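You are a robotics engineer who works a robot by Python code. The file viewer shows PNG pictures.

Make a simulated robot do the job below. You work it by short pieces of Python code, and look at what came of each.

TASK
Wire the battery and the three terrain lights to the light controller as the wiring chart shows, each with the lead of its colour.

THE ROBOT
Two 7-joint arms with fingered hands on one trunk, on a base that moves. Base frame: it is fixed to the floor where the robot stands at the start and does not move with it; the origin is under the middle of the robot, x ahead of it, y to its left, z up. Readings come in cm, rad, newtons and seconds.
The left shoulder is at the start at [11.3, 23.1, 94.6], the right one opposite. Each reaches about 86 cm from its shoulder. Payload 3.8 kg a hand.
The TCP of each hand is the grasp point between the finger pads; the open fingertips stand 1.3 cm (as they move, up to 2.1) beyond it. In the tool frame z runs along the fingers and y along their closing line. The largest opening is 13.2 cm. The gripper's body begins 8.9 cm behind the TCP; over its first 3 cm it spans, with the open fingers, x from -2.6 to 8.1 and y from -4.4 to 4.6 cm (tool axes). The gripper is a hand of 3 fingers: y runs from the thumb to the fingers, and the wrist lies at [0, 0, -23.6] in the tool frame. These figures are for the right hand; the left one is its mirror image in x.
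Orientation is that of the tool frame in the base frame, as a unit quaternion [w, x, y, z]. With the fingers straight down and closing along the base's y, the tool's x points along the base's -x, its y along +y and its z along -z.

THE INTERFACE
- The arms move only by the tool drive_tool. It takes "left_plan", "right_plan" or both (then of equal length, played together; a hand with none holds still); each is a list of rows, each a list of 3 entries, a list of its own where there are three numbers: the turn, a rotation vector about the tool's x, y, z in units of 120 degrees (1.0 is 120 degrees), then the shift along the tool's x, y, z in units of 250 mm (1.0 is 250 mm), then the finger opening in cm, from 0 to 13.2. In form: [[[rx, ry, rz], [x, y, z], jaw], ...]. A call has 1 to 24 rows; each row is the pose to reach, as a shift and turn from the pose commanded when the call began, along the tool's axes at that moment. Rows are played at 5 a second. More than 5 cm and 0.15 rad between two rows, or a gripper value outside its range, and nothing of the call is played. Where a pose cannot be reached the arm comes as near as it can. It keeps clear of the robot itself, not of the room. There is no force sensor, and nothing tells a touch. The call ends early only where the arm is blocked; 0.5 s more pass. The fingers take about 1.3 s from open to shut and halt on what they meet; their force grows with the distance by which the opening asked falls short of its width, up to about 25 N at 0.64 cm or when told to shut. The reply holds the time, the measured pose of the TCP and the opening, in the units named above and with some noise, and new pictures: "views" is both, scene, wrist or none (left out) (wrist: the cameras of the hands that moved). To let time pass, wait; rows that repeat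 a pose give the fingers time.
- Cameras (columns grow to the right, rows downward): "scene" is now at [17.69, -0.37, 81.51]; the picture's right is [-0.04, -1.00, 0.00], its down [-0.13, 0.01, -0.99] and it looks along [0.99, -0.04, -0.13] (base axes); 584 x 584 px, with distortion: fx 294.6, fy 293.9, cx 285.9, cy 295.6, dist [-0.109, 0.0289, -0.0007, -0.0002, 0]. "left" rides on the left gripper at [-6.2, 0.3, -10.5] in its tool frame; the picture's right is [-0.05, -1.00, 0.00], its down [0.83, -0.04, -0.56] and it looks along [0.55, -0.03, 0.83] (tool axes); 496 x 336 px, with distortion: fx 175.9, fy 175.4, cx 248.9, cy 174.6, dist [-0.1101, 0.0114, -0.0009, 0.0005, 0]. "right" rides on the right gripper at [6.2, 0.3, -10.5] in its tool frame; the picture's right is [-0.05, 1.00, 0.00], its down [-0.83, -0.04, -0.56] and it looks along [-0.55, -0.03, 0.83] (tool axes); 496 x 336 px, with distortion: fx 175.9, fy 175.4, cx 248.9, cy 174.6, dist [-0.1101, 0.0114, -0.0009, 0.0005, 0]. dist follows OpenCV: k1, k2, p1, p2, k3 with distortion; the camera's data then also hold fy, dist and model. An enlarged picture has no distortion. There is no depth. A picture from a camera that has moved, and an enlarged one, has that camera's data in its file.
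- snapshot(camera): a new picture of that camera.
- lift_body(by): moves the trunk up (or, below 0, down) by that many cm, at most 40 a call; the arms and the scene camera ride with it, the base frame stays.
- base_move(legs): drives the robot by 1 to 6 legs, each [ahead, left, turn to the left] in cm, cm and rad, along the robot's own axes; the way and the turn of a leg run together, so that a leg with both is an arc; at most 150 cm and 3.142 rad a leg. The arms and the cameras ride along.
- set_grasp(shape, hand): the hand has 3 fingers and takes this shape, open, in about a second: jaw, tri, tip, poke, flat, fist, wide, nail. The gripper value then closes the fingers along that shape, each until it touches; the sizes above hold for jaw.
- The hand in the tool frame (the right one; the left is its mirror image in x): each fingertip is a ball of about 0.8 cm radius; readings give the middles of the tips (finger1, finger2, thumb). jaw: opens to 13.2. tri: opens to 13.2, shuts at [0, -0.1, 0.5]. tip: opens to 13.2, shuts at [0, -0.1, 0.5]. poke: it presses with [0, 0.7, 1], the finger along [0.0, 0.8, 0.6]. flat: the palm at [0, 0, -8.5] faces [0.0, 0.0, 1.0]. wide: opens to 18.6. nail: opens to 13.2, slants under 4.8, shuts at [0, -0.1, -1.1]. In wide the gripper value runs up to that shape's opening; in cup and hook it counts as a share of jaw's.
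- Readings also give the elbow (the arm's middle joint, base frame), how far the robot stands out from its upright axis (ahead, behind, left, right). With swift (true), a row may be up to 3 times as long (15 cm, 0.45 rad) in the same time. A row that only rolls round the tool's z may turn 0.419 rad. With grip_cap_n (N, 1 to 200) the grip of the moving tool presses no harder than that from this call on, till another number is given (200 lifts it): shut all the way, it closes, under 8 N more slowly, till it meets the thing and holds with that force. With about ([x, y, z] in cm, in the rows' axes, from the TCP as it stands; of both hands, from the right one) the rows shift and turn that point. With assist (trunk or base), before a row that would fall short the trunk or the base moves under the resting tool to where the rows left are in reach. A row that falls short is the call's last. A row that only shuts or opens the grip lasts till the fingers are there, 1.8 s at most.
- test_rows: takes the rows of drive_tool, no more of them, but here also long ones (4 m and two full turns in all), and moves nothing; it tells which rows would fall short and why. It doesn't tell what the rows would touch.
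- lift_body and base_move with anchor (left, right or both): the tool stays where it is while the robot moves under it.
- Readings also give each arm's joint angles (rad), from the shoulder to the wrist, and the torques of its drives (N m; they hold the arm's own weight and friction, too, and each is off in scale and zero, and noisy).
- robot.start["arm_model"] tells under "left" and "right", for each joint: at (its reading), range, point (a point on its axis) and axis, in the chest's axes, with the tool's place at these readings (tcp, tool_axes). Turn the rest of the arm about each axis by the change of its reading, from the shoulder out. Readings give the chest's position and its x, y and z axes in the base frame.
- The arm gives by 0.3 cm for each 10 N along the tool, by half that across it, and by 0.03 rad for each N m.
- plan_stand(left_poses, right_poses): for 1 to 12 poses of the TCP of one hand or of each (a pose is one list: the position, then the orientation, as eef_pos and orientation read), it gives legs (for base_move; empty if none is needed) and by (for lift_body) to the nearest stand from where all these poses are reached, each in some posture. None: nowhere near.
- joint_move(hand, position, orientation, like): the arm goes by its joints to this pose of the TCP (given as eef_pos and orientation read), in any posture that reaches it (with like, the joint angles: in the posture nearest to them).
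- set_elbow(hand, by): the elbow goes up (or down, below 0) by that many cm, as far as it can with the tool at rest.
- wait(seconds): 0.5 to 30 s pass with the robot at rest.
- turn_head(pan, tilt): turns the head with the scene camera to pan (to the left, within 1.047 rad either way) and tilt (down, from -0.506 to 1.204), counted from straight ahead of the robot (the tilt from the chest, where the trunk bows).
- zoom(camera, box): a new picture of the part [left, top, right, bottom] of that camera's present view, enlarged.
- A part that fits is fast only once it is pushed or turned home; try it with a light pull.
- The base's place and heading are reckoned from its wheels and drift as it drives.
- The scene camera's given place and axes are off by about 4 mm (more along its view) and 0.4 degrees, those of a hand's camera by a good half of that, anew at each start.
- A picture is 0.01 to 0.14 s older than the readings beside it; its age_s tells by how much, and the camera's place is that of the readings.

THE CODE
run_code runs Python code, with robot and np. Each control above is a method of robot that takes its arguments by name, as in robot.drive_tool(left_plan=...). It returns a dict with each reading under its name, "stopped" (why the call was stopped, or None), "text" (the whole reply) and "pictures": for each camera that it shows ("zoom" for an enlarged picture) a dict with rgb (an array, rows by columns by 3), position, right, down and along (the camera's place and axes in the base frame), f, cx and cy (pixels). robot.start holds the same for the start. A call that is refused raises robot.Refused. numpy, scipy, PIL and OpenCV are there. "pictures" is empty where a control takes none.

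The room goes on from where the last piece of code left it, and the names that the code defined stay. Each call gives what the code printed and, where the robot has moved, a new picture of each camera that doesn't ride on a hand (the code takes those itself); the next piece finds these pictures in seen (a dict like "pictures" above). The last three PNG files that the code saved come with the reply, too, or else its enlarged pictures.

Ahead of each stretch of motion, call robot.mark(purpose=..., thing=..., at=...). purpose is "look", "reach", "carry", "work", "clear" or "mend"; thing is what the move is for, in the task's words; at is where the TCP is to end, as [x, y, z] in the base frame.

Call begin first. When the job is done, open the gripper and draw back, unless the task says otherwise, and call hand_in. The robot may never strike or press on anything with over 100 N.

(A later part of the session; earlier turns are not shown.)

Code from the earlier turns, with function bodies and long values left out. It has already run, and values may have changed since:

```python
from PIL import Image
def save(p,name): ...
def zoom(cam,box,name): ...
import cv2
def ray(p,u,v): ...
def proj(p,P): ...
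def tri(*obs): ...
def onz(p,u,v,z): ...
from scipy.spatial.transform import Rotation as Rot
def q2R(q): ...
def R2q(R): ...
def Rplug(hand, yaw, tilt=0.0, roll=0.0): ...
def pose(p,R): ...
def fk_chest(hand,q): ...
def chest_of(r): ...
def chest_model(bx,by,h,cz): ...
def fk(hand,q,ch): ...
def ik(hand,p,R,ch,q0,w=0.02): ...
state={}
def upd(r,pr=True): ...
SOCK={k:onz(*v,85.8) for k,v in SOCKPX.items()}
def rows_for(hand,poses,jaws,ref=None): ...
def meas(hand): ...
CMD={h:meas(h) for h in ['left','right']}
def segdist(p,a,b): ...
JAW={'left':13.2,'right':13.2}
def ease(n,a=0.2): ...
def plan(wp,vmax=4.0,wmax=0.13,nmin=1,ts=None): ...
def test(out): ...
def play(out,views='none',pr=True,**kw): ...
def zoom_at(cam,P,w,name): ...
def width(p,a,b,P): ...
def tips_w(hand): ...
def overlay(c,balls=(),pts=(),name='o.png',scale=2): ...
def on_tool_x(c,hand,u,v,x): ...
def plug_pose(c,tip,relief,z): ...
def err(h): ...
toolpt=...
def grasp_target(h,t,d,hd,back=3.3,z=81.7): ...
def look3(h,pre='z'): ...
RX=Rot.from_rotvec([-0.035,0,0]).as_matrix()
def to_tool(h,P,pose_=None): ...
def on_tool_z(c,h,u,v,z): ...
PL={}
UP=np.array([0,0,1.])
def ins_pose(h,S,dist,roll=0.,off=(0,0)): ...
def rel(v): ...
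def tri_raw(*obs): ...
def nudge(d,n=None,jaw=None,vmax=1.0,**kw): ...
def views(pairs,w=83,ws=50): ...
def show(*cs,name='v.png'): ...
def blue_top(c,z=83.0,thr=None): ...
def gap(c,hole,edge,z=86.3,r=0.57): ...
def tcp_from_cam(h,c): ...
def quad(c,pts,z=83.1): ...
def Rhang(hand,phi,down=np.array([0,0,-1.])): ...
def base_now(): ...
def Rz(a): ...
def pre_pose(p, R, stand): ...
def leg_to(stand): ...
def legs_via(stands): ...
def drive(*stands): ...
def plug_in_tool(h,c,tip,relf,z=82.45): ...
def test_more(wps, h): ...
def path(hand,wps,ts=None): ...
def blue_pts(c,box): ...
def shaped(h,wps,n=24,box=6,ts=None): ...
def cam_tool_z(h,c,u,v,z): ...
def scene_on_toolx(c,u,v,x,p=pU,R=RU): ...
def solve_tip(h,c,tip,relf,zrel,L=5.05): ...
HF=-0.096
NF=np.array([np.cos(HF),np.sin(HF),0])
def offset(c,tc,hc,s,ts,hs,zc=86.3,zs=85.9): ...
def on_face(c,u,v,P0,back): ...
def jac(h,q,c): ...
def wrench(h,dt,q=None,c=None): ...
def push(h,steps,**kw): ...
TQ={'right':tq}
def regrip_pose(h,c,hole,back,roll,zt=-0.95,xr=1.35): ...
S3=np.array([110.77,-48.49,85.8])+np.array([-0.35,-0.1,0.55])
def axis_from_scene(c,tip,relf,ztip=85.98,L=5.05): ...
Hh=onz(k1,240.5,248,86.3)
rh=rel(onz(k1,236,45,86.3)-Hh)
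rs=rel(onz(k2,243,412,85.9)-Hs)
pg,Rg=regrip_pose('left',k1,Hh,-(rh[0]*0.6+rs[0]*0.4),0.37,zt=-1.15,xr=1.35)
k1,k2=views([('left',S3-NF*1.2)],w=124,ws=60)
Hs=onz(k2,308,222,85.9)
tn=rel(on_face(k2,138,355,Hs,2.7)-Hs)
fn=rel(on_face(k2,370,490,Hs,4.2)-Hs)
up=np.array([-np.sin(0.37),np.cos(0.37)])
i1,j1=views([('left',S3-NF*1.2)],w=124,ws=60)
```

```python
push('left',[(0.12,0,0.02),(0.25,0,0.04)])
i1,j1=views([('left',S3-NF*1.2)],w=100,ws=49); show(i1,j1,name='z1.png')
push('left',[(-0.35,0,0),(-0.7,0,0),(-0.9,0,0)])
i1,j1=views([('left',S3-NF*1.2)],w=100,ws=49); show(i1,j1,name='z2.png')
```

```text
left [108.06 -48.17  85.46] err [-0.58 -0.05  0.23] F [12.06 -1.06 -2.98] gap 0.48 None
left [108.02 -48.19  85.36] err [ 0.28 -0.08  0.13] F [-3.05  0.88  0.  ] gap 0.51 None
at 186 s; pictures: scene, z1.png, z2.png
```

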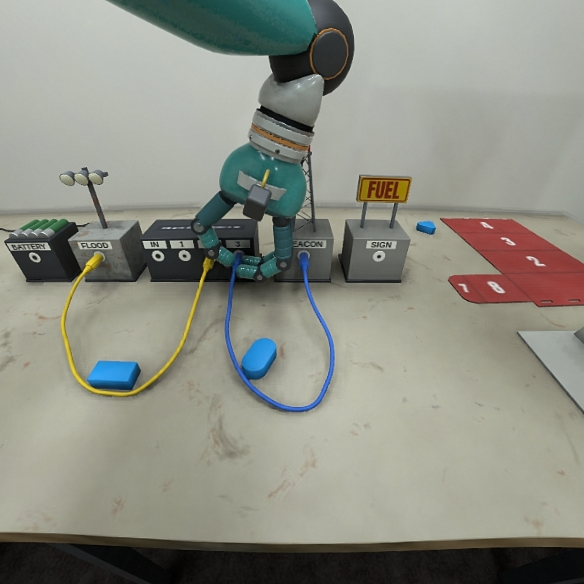

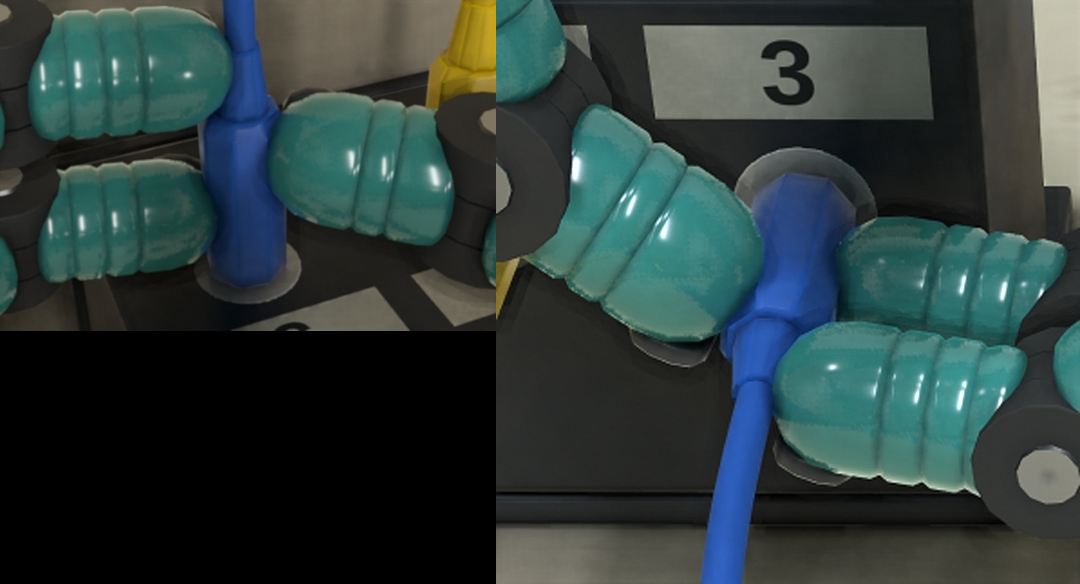

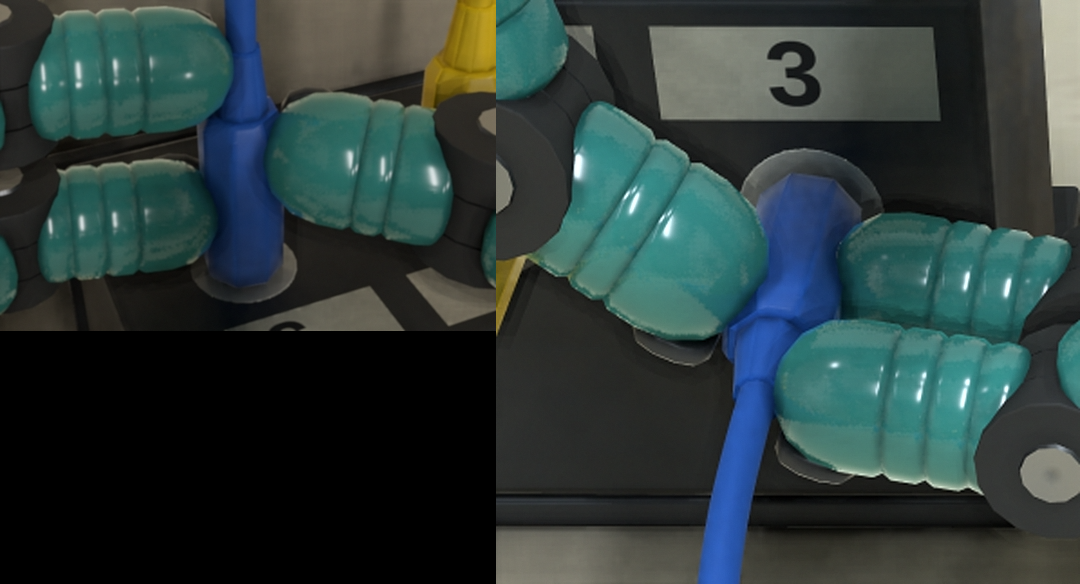

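```python
robot.mark(purpose='clear',thing='blue lead',at=[100,-38,112])
p0,R0_=CMD['left']
r=play({'left':[(p0+NF*0.15,R0_,1.9),(p0+NF*0.15,R0_,1.9)]},pr=False)
zu=-R0_[:,2]
out=plan({'left':[(p0-NF*0.5+zu*2,R0_,1.9),(p0-NF*3+zu*3+UP*7,Rplug('left',HF,0,0.25),2.3),([100,-38,112],Rplug('left',0.7),2.3)]},vmax=3.5)
if test(out): r=play(out)
n1=zoom('scene',[190,235,330,300],'z1.png'); n2=zoom('scene',[200,310,340,420],'z2.png')
```

```text
13 rows: every row is in reach
left fingertips at the last pose, as now bent (base frame): [[100.3, -40.2, 113.1], [102.1, -38.6, 113.1], [98.8, -36.6, 113.2]]
left [99.95, -38.01, 112.14] plugdir [ 0.765  0.645 -0.004] z [ 0.    -0.006 -1.   ] gap 2.26 q [2.025, 1.143, -1.403, 1.848, 2.012, -1.611, 0.36] elb [87.62, -10.73, 133.35]
right [103.05, -69.04, 118.1] plugdir [ 0.62  -0.785  0.002] z [ 0.002 -0.001 -1.   ] gap 2.26 q [2.229, 1.016, -1.613, 1.48, 2.124, -1.658, 0.145] elb [80.88, -88.68, 137.45]
t 189.3 stopped None base [57.89, -49.64, -0.091] chest [56.21, -49.68, 117.67]
left err [-0.05 -0.01  0.14] [-0.006 -0.     0.   ] tips [[-1.21, 2.01, -1.04], [1.16, 1.89, -1.09], [0.0, -2.08, -1.17]]
at 189 s; pictures: scene, z1.png, z2.png
```

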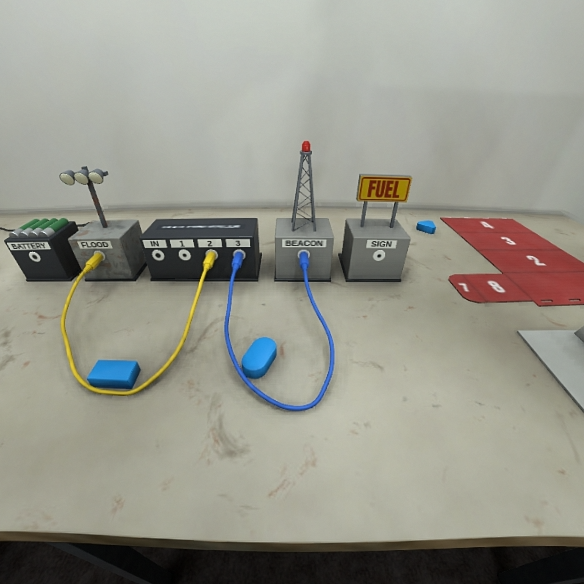

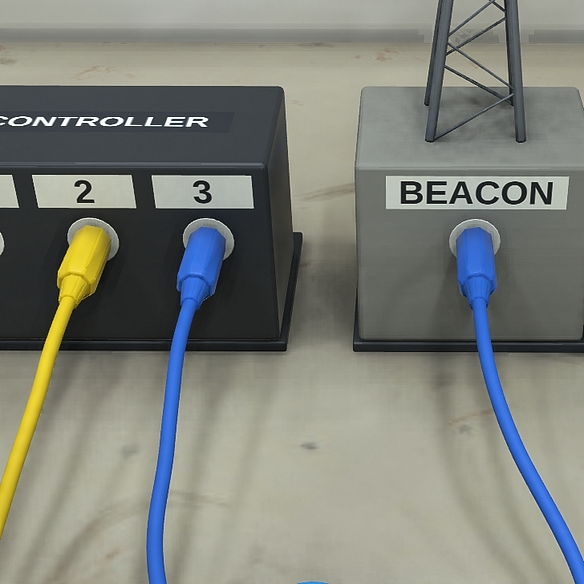

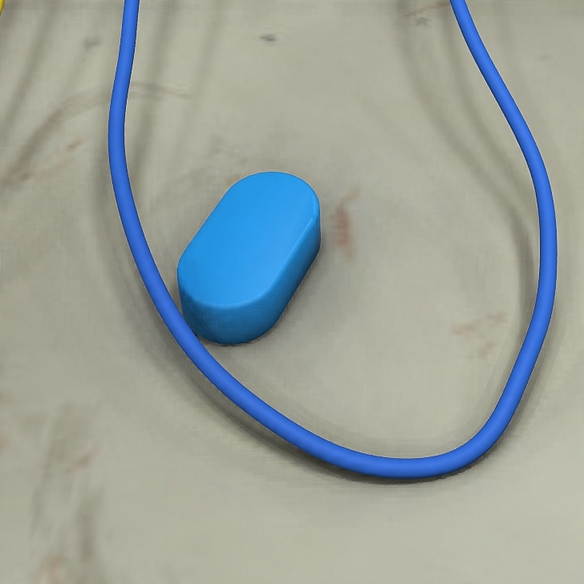

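```python
a_=zoom_at('scene',[109.4,-44.8,85.6],49,'t.png'); b_=zoom_at('scene',[109.0,-48.4,85.6],49,'t.png'); c_=zoom_at('scene',[108.2,-56.7,85.6],49,'t.png')
import os; os.remove('t.png'); show(a_,b_,c_,name='z1.png')
print(blue_top(seen['scene']))
```

```text
[(124.2, -82.2, 3.1, 4.0, 88.2), (103.3, -52.5, 26.9, 10.9, 0.3), (96.1, -50.6, 2.6, 4.4, 62.0), (95.1, -36.8, 4.1, 2.3, 84.3)]
at 189 s; pictures: z1.png
```

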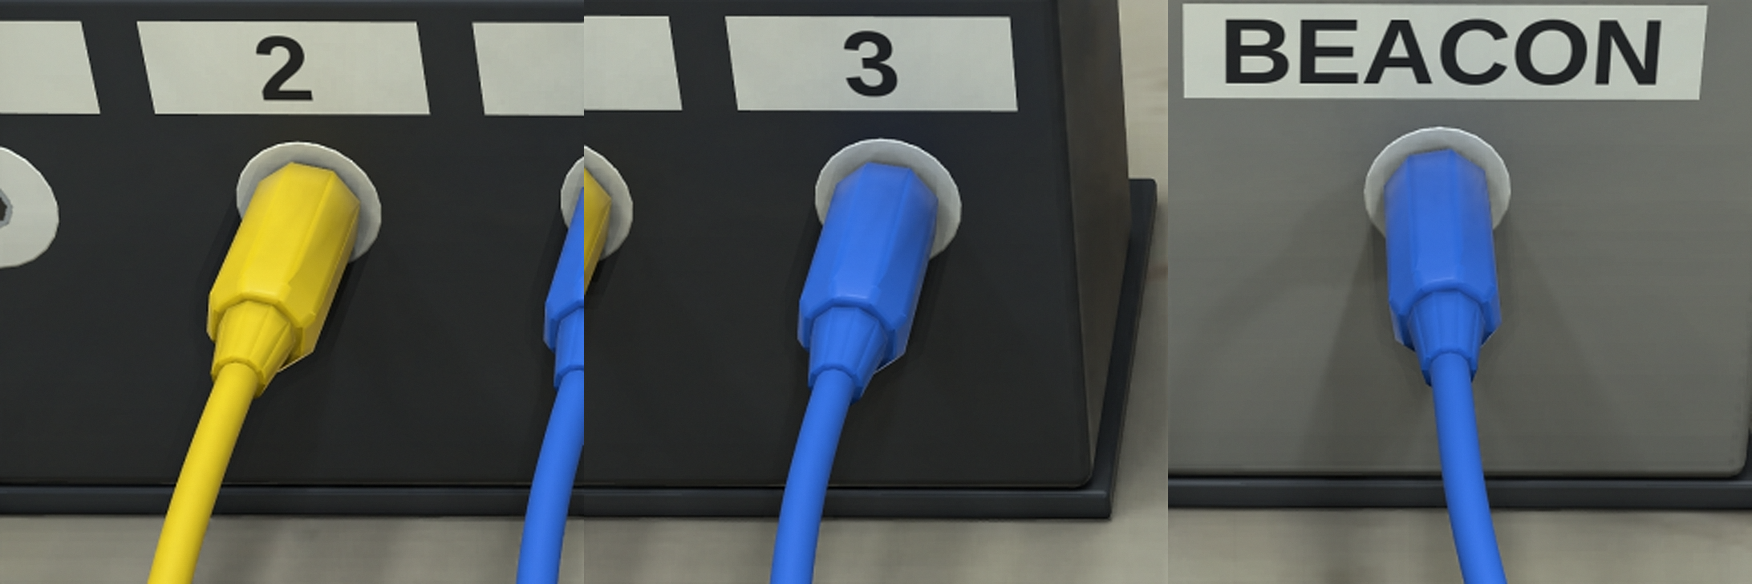

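```python
for c,h_,e_,t_ in [(a_,(309,202),(239,360),(309,163)),(b_,(304,201),(254,366),(304,163)),(c_,(269.5,189),(283,348),(269,150))]:
    H0=onz(c,*h_,85.9); print(rel(onz(c,*e_,85.9+0.27)-H0),rel(onz(c,*t_,85.9+0.58)-H0))
robot.mark(purpose='reach',thing='red lead, right plug',at=[132.3,11.9,81.5])
standR=(63.5,3.5,0.74)
r=drive((55.5,-20,0.2),(58,-6,0.5),standR)
RB=robot.snapshot(camera='right')['pictures']['right']; Image.fromarray(RB['rgb']).resize((992,672),Image.LANCZOS).save('z1.png')
```

```text
[-3.75 -0.11  0.27] [-0.17 -0.12  0.58]
[-3.83 -0.04  0.27] [-0.2  -0.09  0.58]
[-3.7   0.04  0.27] [-0.18  0.04  0.58]
left [82.86, 43.26, 112.18] plugdir [0.037 0.999 0.   ] z [ 0.003 -0.    -1.   ] gap 2.26 q [2.025, 1.143, -1.403, 1.847, 2.012, -1.611, 0.358] elb [54.47, 52.48, 133.29]
right [107.92, 24.83, 118.04] plugdir [ 0.998 -0.066  0.002] z [ 0.002  0.002 -1.   ] gap 2.26 q [2.229, 1.016, -1.613, 1.48, 2.124, -1.66, 0.145] elb [107.65, -4.87, 137.67]
t 195.3 stopped None base [63.19, 4.05, 0.742] chest [62.15, 3.09, 117.73]
at 195 s; pictures: scene, z1.png
```

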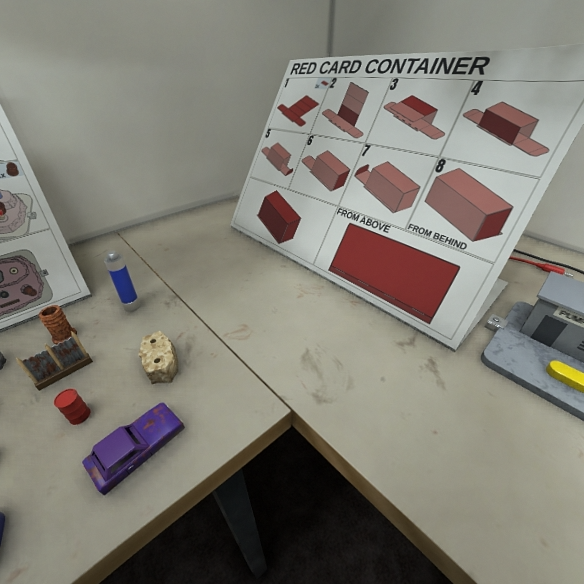

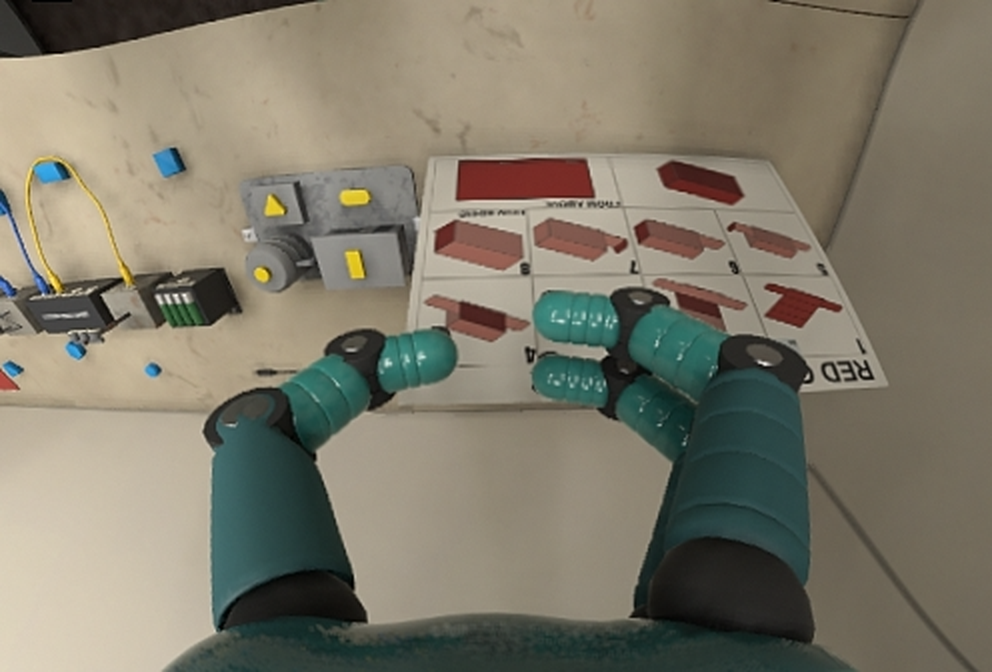

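```python
p2=zoom_at('scene',[132.3,11,82.4],60,'z3.png')
g=np.array([132.2,11.8,0]); 
W=[([121,6,116],Rplug('right',-1.0),2.3),([130.5,8,103],Rplug('right',-1.55),2.3),([g[0],g[1]-0.5,88],Rplug('right',-1.6)@RX,2.3)]
out=plan({'right':W},vmax=3.8)
c=chest_of(state); q=np.array(state['right_joint angles'])
for p,R,j in W+[([132.2,11.8,81.5],W[-1][1],0)]:
    q,e1,e2=ik('right',np.array(p,float),R,c,q,w=0.1); print(p,q.round(2),e1,e2,fk('right',q,c)[2][3].round(0))
test_more(W+[([132.4,12,81.4],W[-1][1],0)],'right')
```

```text
[121, 6, 116] [ 2.21  1.52 -1.76  1.59  2.02 -1.71  0.65] 0.0 0.0 [109. -21. 134.]
[130.5, 8, 103] [ 1.93  1.34 -1.87  1.28  1.99 -1.42  0.96] 0.0 0.0 [112. -15. 130.]
[np.float64(132.2), np.float64(11.3), 88] [ 1.66  1.14 -1.89  1.14  1.97 -1.12  1.01] 0.0 0.0 [113. -10. 123.]
[132.2, 11.8, 81.5] [ 1.54  1.04 -1.89  1.04  1.97 -1.03  0.98] 0.0 0.0 [114.  -8. 119.]
every row is in reach
right fingertips at the last pose, as now bent (base frame): [[134.4, 13.2, 82.6], [134.3, 10.8, 82.6], [130.3, 12.1, 82.6]]
at 195 s; pictures: scene, z3.png
```

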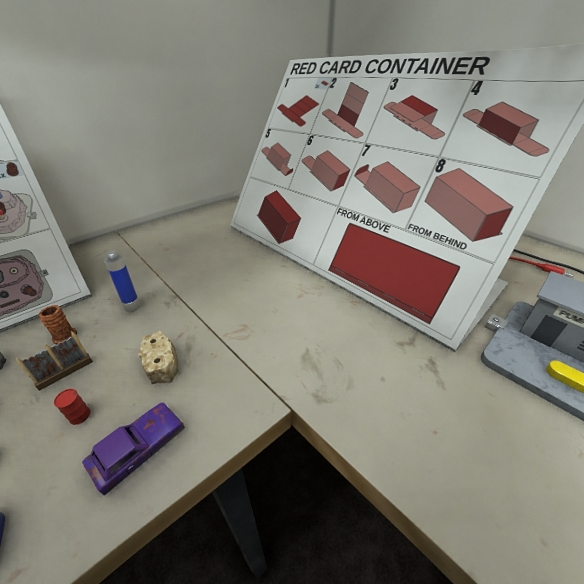

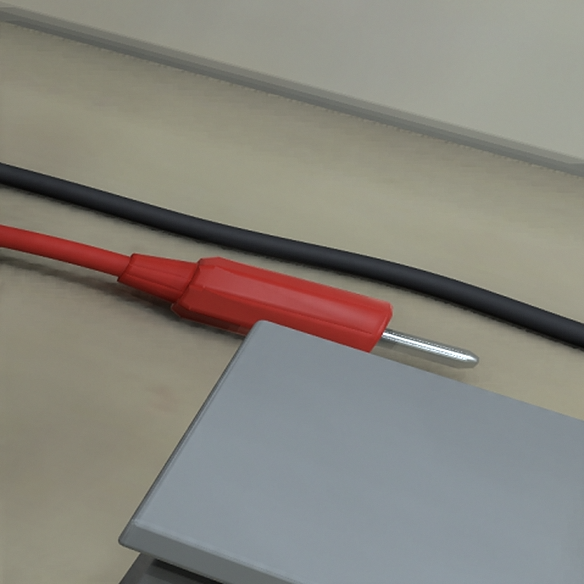

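```python
tB,dB,hB,lB=plug_pose(p2,(478,361),(126,269),82.2); print(tB,hB,lB)
g=tB-dB*3.3
W=W[:2]+[([g[0],g[1]-0.3,90],Rplug('right',hB)@RX,2.3),([g[0],g[1],83.7],Rplug('right',hB)@RX,2.3)]
out=plan({'right':W},vmax=3.8)
if test(out):
    r=play(out); tq=np.array(state['right_joint torques']); print(tq)
    e2=zoom_at('right',tB-dB*2.3,124,'z2.png'); print(tcp_from_cam('right',e2)[0])
```

```text
[132.39   8.27  82.2 ] -1.506755761733703 5.000249993750312
24 rows: every row is in reach
right fingertips at the last pose, as now bent (base frame): [[134.1, 12.9, 84.9], [134.2, 10.5, 84.9], [130.1, 11.4, 84.9]]
left [82.86, 43.45, 112.03] plugdir [ 0.037  0.999 -0.003] z [ 0.003 -0.003 -1.   ] gap 2.26 q [2.019, 1.141, -1.407, 1.845, 2.011, -1.609, 0.354] elb [54.36, 52.37, 133.09]
right [132.11, 11.61, 83.66] plugdir [ 0.064 -0.998  0.001] z [ 0.034  0.001 -0.999] gap 2.26 q [1.573, 1.079, -1.88, 1.086, 1.962, -1.056, 0.904] elb [113.73, -8.33, 120.5]
t 200.4 stopped None base [63.2, 4.07, 0.742] chest [62.1, 3.12, 117.83]
right err [-0.07  0.05 -0.04] [-0.001  0.001 -0.   ] tips [[1.22, 2.06, -1.1], [-1.22, 1.97, -1.13], [0.02, -1.93, -1.26]]
[15.13  6.62  5.64 -2.06 -0.24  0.06  0.12]
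[132.105  11.861  83.795]
at 200 s; pictures: scene, z2.png
```

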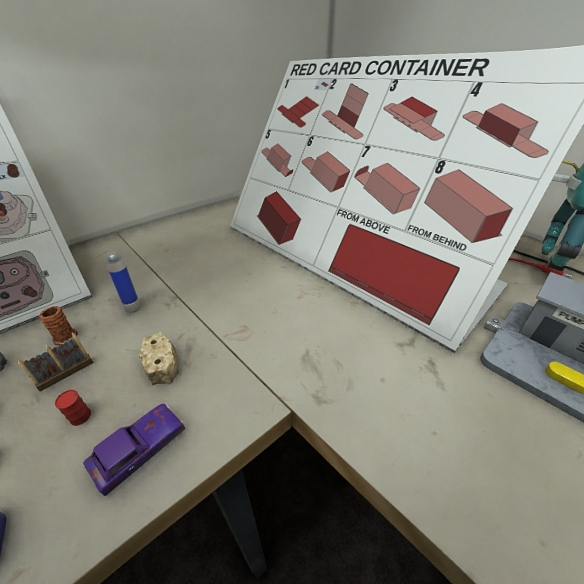

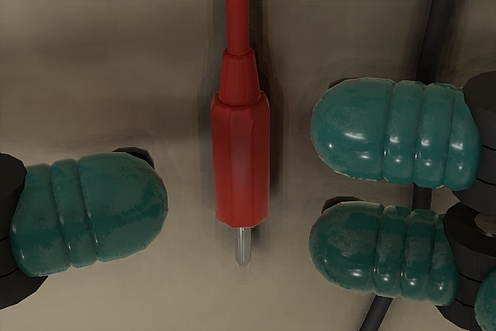

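```python
def down_to_plug(h,c,tip,relf,ref,zc=81.6,z=82.45):
    p,R_,a,b,at,bt=plug_in_tool(h,c,tip,relf,z); d=(a-b)/np.linalg.norm(a-b); hd=np.arctan2(d[1],d[0]); print('in tool',at,bt,np.linalg.norm(a-b),hd)
    R=Rplug(h,hd)@RX; tgt=a-R@np.array([ref[0],ref[1],-0.85]); sh=tgt-p; print('shift',sh)
    p1=CMD[h][0]+[sh[0],sh[1],-0.6]; p2=CMD[h][0]+[sh[0],sh[1],0]; p2[2]=zc-err(h)[2]*0.5
    TQ[h]=np.array(state[h+'_joint torques'])
    r=play(plan({h:[(p1,R,JAW[h]),(p2,R,JAW[h])]},vmax=0.8),pr=False)
    f=zoom_at(h,a-d*2.3,124,'z2.png')
    print(meas(h)[0],err(h),'cam',tcp_from_cam(h,f)[0],'F',wrench(h,np.array(state[h+'_joint torques'])-TQ[h])[2],state[h+'_fingertips'])
    return f
f4=down_to_plug('right',e2,(243,267),(239,53),(-3.55,-0.2),zc=81.47)
```

```text
in tool [-3.808 -0.238  1.332] [ 1.349 -0.035  1.346] 5.1613951602255765 -1.5475447039844328
shift [ 0.192 -0.256 -2.187]
[132.33  11.42  81.72] [-0.04   0.113  0.23 ] cam [132.352  11.556  81.627] F [ 0.24  0.71 -3.31] [[1.22, 2.06, -1.1], [-1.22, 1.97, -1.13], [0.0, -2.01, -1.29]]
at 202 s; pictures: scene, z2.png
```

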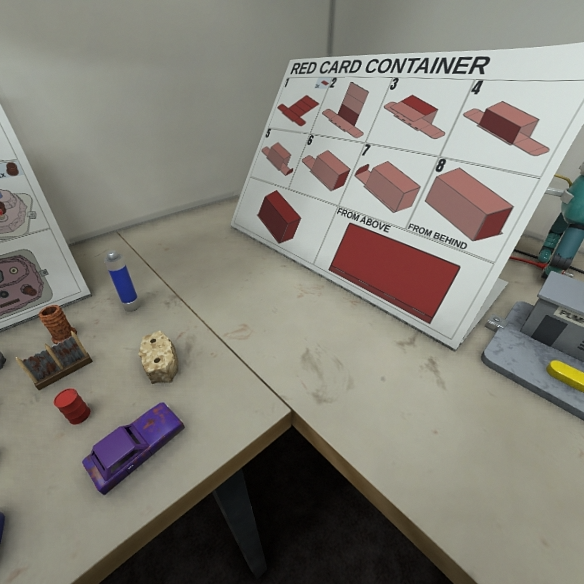

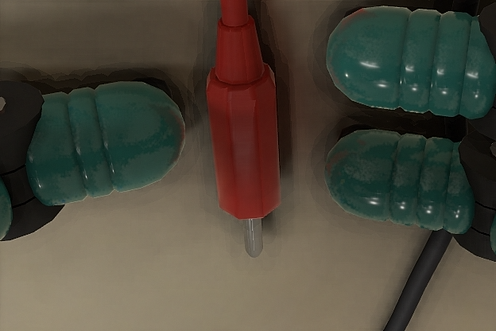

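```python
def close_lift(h,dy=0.0,thing=''):
    p0,R0_=CMD[h]; p1=p0+R0_[:,1]*dy
    rows=[(p1,R0_,JAW[h])] if abs(dy)>0.03 else []
    r=play({h:rows+[(p1,R0_,0.0),(p1,R0_,0.0)]},grip_cap_n=5,pr=False); print('closed',state[h+'_finger_gap'])
    if state[h+'_finger_gap']>0.95:
        r=play({h:[(p1,R0_,0.0)]},pr=False); print('closed',state[h+'_finger_gap'])
    robot.mark(purpose='carry',thing=thing,at=[float(p1[0]),float(p1[1]),85.0])
    r=play({h:[(p1+[0,0,z],R0_,0) for z in [0.3,0.9,1.7,2.5,3.3]]},pr=False); print('lifted',state[h+'_finger_gap'],state[h+'_fingertips'])
    return zoom_at(h,toolpt(h,[1 if h=='left' else -1,0,-0.7]),124,'z2.png')
h2=close_lift('right',-0.14,'red lead')
```

```text
closed 0.76
lifted 0.62 [[1.25, 0.98, -1.16], [-1.24, 1.01, -1.04], [0.03, -1.29, -1.2]]
at 204 s; pictures: scene, z2.png
```

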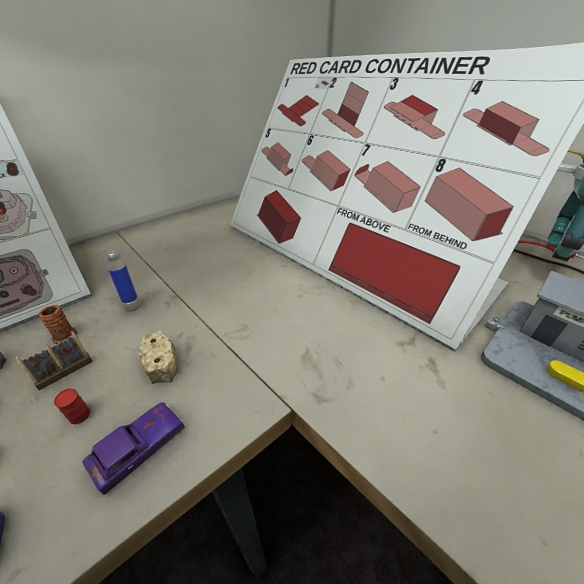

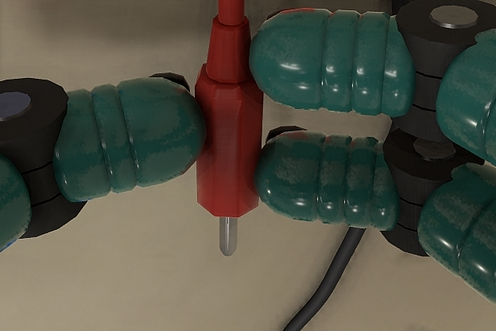

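```python
W=[([132.3,7,97],Rplug('right',-1.4,0.3),0),([131.5,6,114],Rplug('right',-0.85,0.8),0),([131,10,128],Rplug('right',-0.1,1.2),0),([129,11,139],Rplug('right',0.35,1.3),0)]
out=plan({'right':W},vmax=3.1,wmax=0.135)
robot.mark(purpose='carry',thing='red lead',at=[129,11,139])
if test(out):
    r=play(out,views='wrist'); save(r['pictures']['right'],'z1.png')
    l=robot.snapshot(camera='left')['pictures']['left']; Image.fromarray(l['rgb']).resize((992,672),Image.LANCZOS).save('z2.png')
```

```text
26 rows: every row is in reach
right fingertips at the last pose, as now bent (base frame): [[127.3, 11.6, 138.2], [128.0, 11.8, 140.5], [128.4, 9.4, 139.4]]
left [82.89, 43.46, 112.0] plugdir [ 0.037  0.999 -0.003] z [ 0.003 -0.003 -1.   ] gap 2.26 q [2.026, 1.145, -1.403, 1.848, 2.012, -1.613, 0.358] elb [54.23, 52.34, 133.17]
right [128.99, 11.0, 139.1] plugdir [0.251 0.092 0.963] z [ 0.907  0.325 -0.268] gap 0.63 q [2.644, 1.635, -1.894, 1.963, 1.012, -1.3, -0.332] elb [104.82, -25.54, 136.63]
t 210.4 stopped None base [63.2, 4.07, 0.742] chest [62.29, 3.15, 117.64]
right err [-0.01  0.    0.1 ] [-0.002 -0.    -0.005] tips [[1.22, 1.08, -1.06], [-1.2, 1.07, -1.11], [0.03, -1.29, -1.2]]
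at 211 s; pictures: scene, z1.png, z2.png
```

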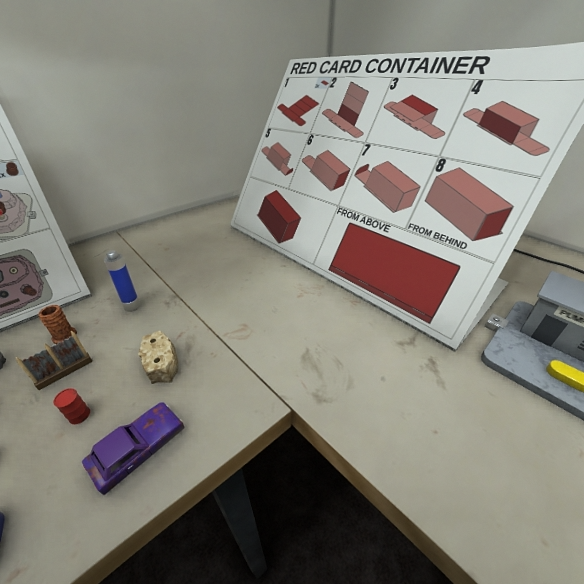

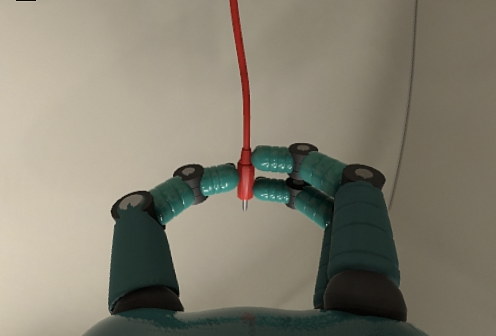

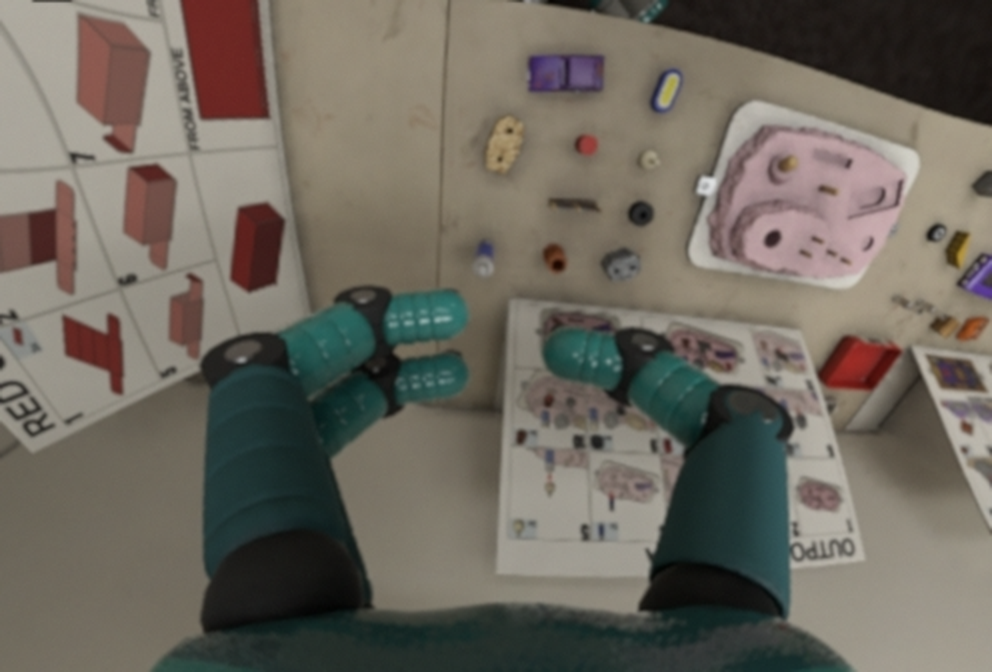

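```python
robot.mark(purpose='carry',thing='red lead',at=[125,-10,139])
r=drive((60.3,-1.5,0.52))
l=robot.snapshot(camera='left')['pictures']['left']; Image.fromarray(l['rgb']).resize((992,672),Image.LANCZOS).save('z2.png')
```

```text
left [88.05, 32.56, 112.21] plugdir [ 0.251  0.968 -0.002] z [ 0.002 -0.003 -1.   ] gap 2.26 q [2.026, 1.145, -1.403, 1.848, 2.012, -1.613, 0.358] elb [61.84, 47.54, 133.0]
right [126.0, -8.94, 139.11] plugdir [0.264 0.037 0.964] z [ 0.955  0.126 -0.267] gap 0.64 q [2.642, 1.635, -1.894, 1.963, 1.011, -1.3, -0.33] elb [94.86, -39.36, 136.76]
t 212.5 stopped None base [60.03, -1.96, 0.531] chest [59.2, -2.25, 117.72]
at 213 s; pictures: scene, z2.png
```

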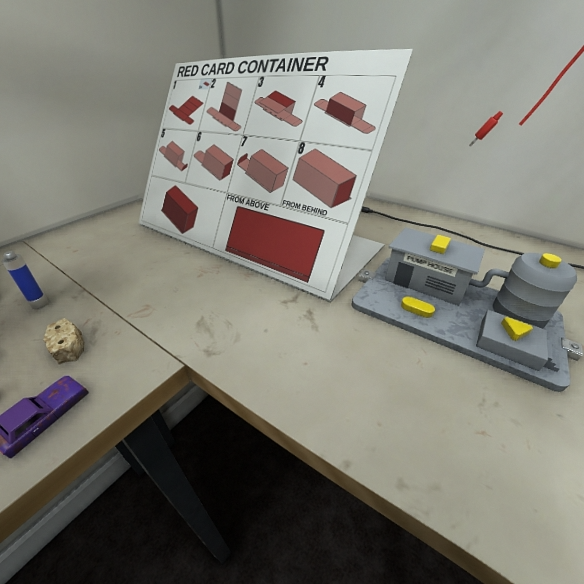

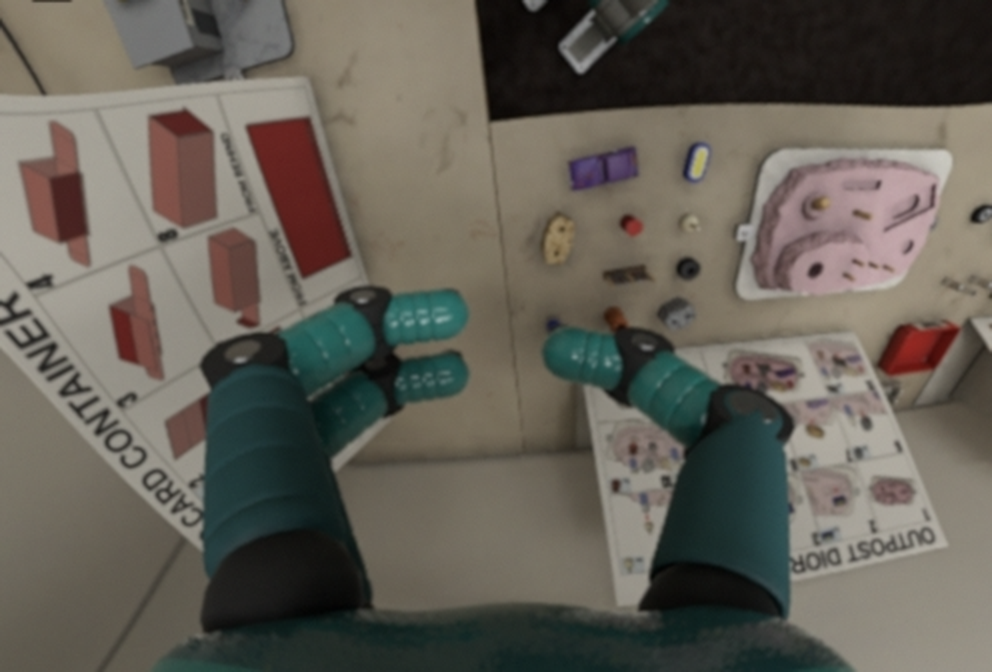

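```python
def red_tip(c,box=(400,20,584,225)):
    x0,y0,x1,y1=box; rgb=c['rgb'][y0:y1,x0:x1].astype(int); m=((rgb[...,0]-rgb[...,1]>60)&(rgb[...,0]-rgb[...,2]>60)).astype(np.uint8)
    m=cv2.morphologyEx(m,cv2.MORPH_OPEN,np.ones((6,6),np.uint8)); v,u=np.nonzero(m)
    return None if len(u)<5 else (u.mean()+x0,v.mean()+y0)
def on_sphere(c,u,v,C,L):
    o,d=ray(c,u,v); b=(C-o)@d; q=b*b-((C-o)@(C-o)-L*L)
    return [(o+d*(b+s*np.sqrt(max(q,0)))).round(1) for s in (-1,1)]
tr=[];ims=[]
for i in range(24):
    s=robot.snapshot(camera='scene')['pictures']['scene']; t=red_tip(s); ims.append(s['rgb'][60:260,400:584])
    if t: o,d=ray(s,*t); P=o+d*(124.5-o[0])/d[0]; tr.append((round(float(P[1]),1),round(float(P[2]),1)))
    else: tr.append(None)
print(tr)
Image.fromarray(np.vstack([np.hstack(ims[i*8:i*8+8]) for i in range(3)])).save('z1.png')
```

```text
[(-3.7, 97.6), (0.2, 98.4), (2.8, 99.3), (3.9, 100.0), (3.6, 99.7), (1.7, 99.2), (-3.2, 98.0), None, None, None, None, None, None, None, None, None, None, None, (-3.2, 97.7), (0.3, 98.5), (2.5, 99.3), (3.3, 99.7), (2.9, 99.6), (1.2, 99.0)]
at 217 s; pictures: z1.png
```

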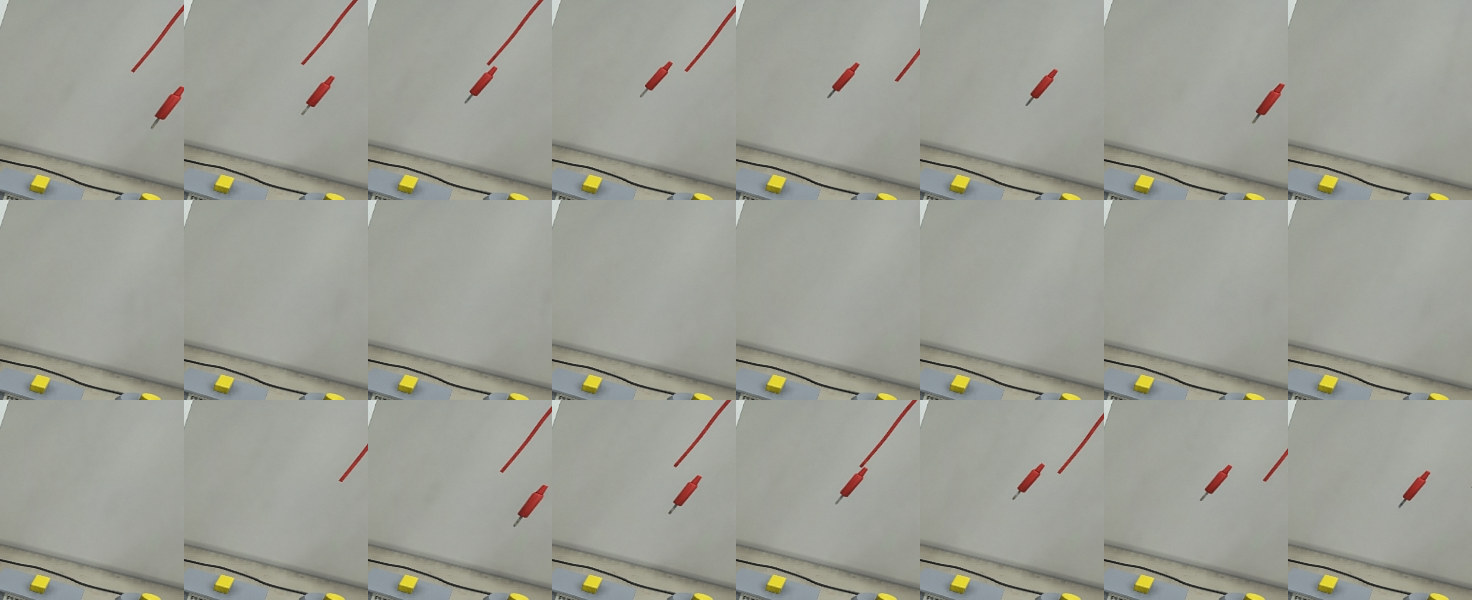

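```python
Wc=[([113,-6.5,139],Rplug('right',0.2,1.3),0),([102,0,138.5],Rplug('right',0.3,1.2),0),([98,18,132],Rplug('right',0.4,1.1),0)]
Wl=[([98,17.5,126.5],Rplug('right',0.3,1.0),0),([98,12,123],Rplug('right',0.05,0.85),0),([98,2,116.5],Rplug('right',-0.45,0.55),0),([100,-7,106],Rplug('right',-0.9,0.4),0),([102,-13,95],Rplug('right',-1.1,0.3),0)]
test_more(Wc+Wl,'right')
out={'right':shaped('right',Wc),'left':shaped('left',[([86,46,108],Rplug('left',1.4),2.3)],n=12,box=4)}
out['left']+= [out['left'][-1]]*12
robot.mark(purpose='carry',thing='red lead',at=[98,18,132])
if test(out):
    r=play(out)
    ims=[]
    for i in range(16):
        s=robot.snapshot(camera='scene')['pictures']['scene']; ims.append(s['rgb'][150:430,100:450])
    Image.fromarray(np.vstack([np.hstack(ims[i*4:i*4+4]) for i in range(4)])).save('z1.png')
```

```text
every row is in reach
right fingertips at the last pose, as now bent (base frame): [[102.4, -11.2, 95.7], [103.3, -13.3, 96.4], [100.6, -13.3, 96.2]]
24 rows: every row is in reach
left fingertips at the last pose, as now bent (base frame): [[87.7, 44.4, 109.0], [88.0, 46.8, 109.0], [83.9, 46.3, 109.1]]
right fingertips at the last pose, as now bent (base frame): [[96.3, 18.4, 131.5], [97.3, 18.7, 133.6], [97.6, 16.3, 132.6]]
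left [86.01, 45.96, 108.03] plugdir [ 0.171  0.985 -0.004] z [ 0.007 -0.005 -1.   ] gap 2.26 q [1.871, 1.337, -1.459, 1.717, 1.901, -1.585, 0.072] elb [56.43, 50.41, 130.08]
right [98.03, 17.95, 132.1] plugdir [0.42  0.176 0.89 ] z [ 0.82   0.347 -0.456] gap 0.63 q [2.62, 0.841, -1.517, 2.032, 1.408, -1.625, 0.257] elb [92.89, -16.12, 146.82]
t 226.2 stopped None base [60.02, -1.97, 0.531] chest [59.2, -2.19, 117.8]
right err [ 0.03 -0.05  0.1 ] [ 0.     0.003 -0.   ] tips [[1.15, 1.19, -1.06], [-1.23, 1.02, -1.13], [0.03, -1.29, -1.2]]
left err [ 0.01 -0.04  0.03] [-0.005 -0.007 -0.001] tips [[-1.21, 2.01, -1.04], [1.16, 1.89, -1.09], [0.0, -2.08, -1.17]]
at 227 s; pictures: scene, z1.png
```

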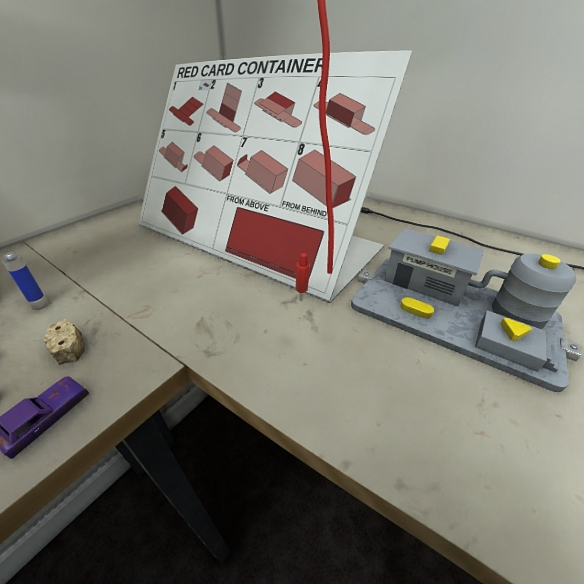

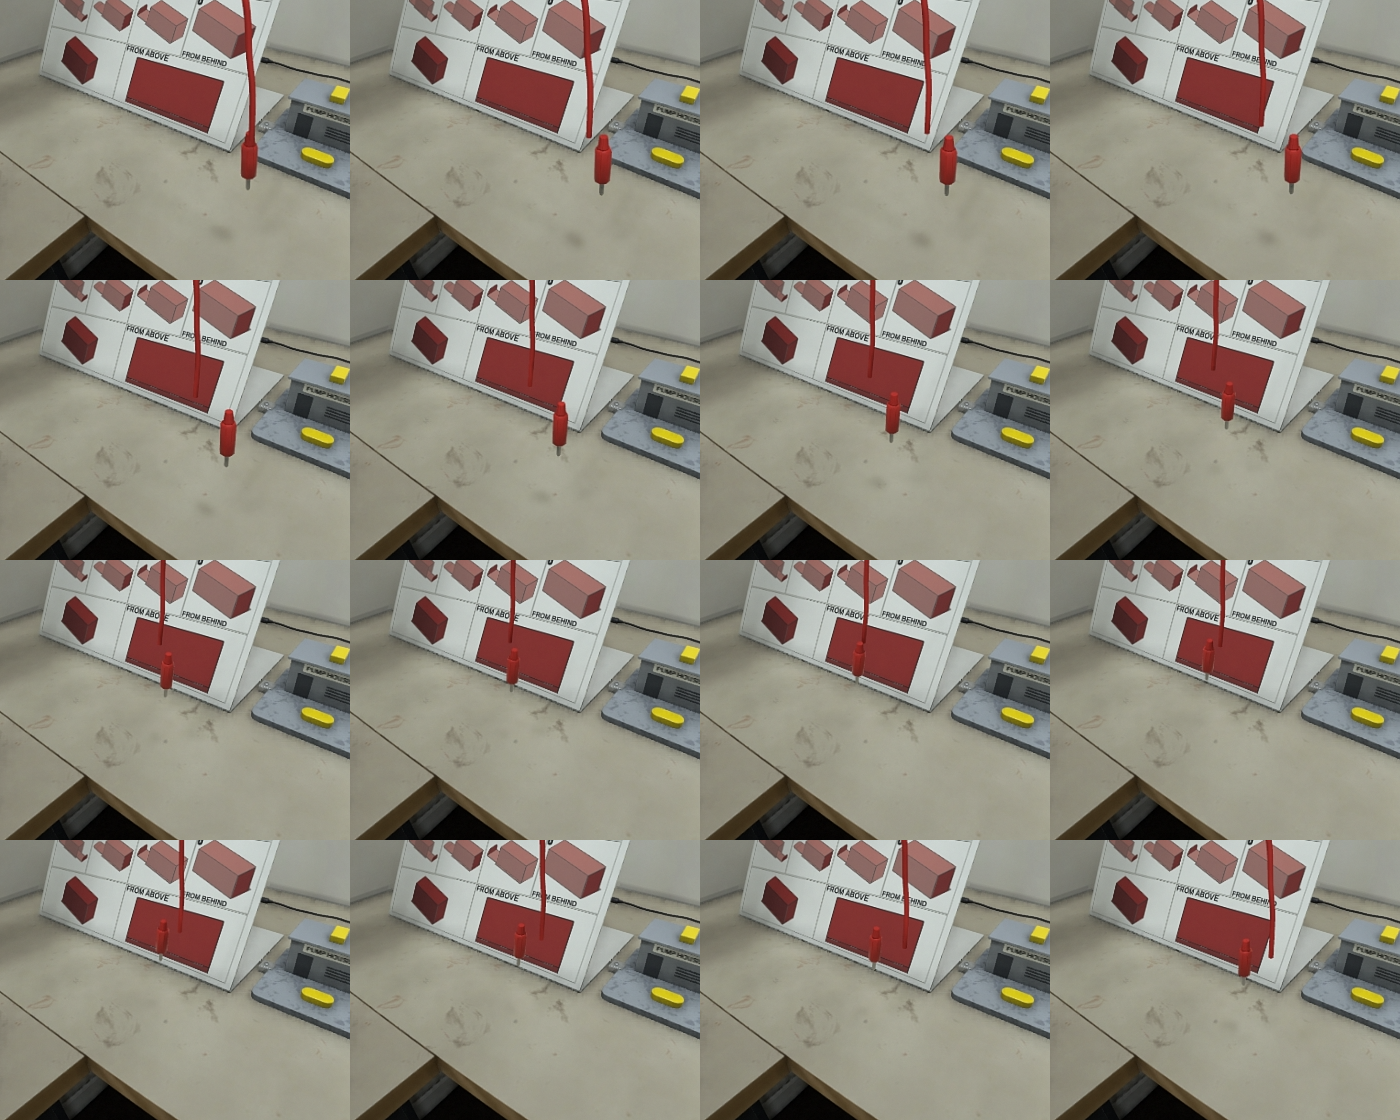

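```python
import inspect
print(RX,SOCK,PL)
c=robot.snapshot(camera='scene')['pictures']['scene']; save(c,'s.png') if False else None
```

```text
[[ 1.    -0.     0.   ]
 [ 0.     0.999  0.035]
 [-0.    -0.035  0.999]] {'BATTERY': array([113.38, -19.94,  85.8 ]), 'FLOOD': array([112.42, -29.7 ,  85.8 ]), 'IN': array([111.58, -37.98,  85.8 ]), '1': array([111.22, -41.57,  85.8 ]), '2': array([110.86, -45.17,  85.8 ]), '3': array([110.53, -48.77,  85.8 ]), 'BEACON': array([109.67, -57.06,  85.8 ]), 'SIGN': array([108.69, -66.85,  85.8 ])} {'right': (array([-3.567, -0.641, -0.938]), array([-0.993, -0.095, -0.074])), 'left': (array([ 3.568, -0.827, -1.453]), array([ 0.993, -0.094, -0.076]))}
at 231 s; pictures: none, as the robot has not moved
```

```python
c=robot.snapshot(camera='scene')['pictures']['scene']; save(c,'s.png')
out=plan({'right':Wl},vmax=3.0,wmax=0.12); test(out)
print(CMD['right'][0],CMD['left'][0],JAW)
```

```text
24 rows: every row is in reach
right fingertips at the last pose, as now bent (base frame): [[102.3, -11.2, 95.7], [103.3, -13.3, 96.3], [100.6, -13.3, 96.2]]
[ 98.  18. 132.] [ 86.  46. 108.] {'left': 2.3, 'right': 0.0}
at 234 s; pictures: scene, s.png
```

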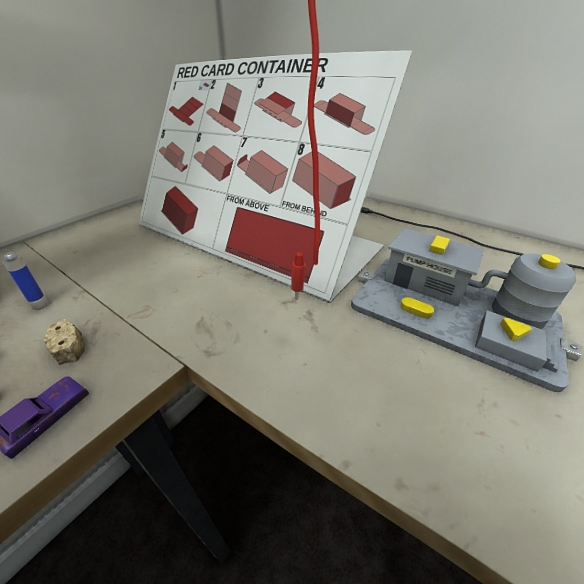

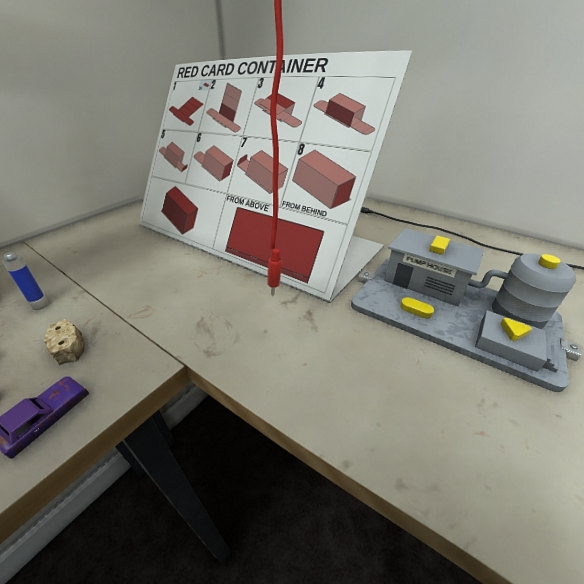

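```python
robot.mark(purpose='carry',thing='red lead',at=[102,-13,95])
r=play(out)
c=robot.snapshot(camera='scene')['pictures']['scene']
z=zoom_at('scene',[96,14,82.45],140,'z1.png')
```

```text
left [85.99, 45.95, 108.04] plugdir [ 0.171  0.985 -0.004] z [ 0.007 -0.005 -1.   ] gap 2.26 q [1.874, 1.34, -1.457, 1.719, 1.901, -1.587, 0.073] elb [56.28, 50.57, 130.02]
right [102.16, -13.02, 95.03] plugdir [ 0.433 -0.852  0.293] z [ 0.136 -0.259 -0.956] gap 0.56 q [2.005, 1.436, -1.976, 2.412, 1.548, -1.388, 1.356] elb [102.14, -33.38, 131.02]
t 239.6 stopped None base [60.02, -1.97, 0.531] chest [59.24, -2.17, 117.75]
right err [ 0.16 -0.02  0.03] [ 0.004 -0.002  0.   ] tips [[1.19, 0.99, -1.08], [-1.2, 0.94, -0.98], [-0.03, -1.25, -1.18]]
at 240 s; pictures: scene, z1.png
```

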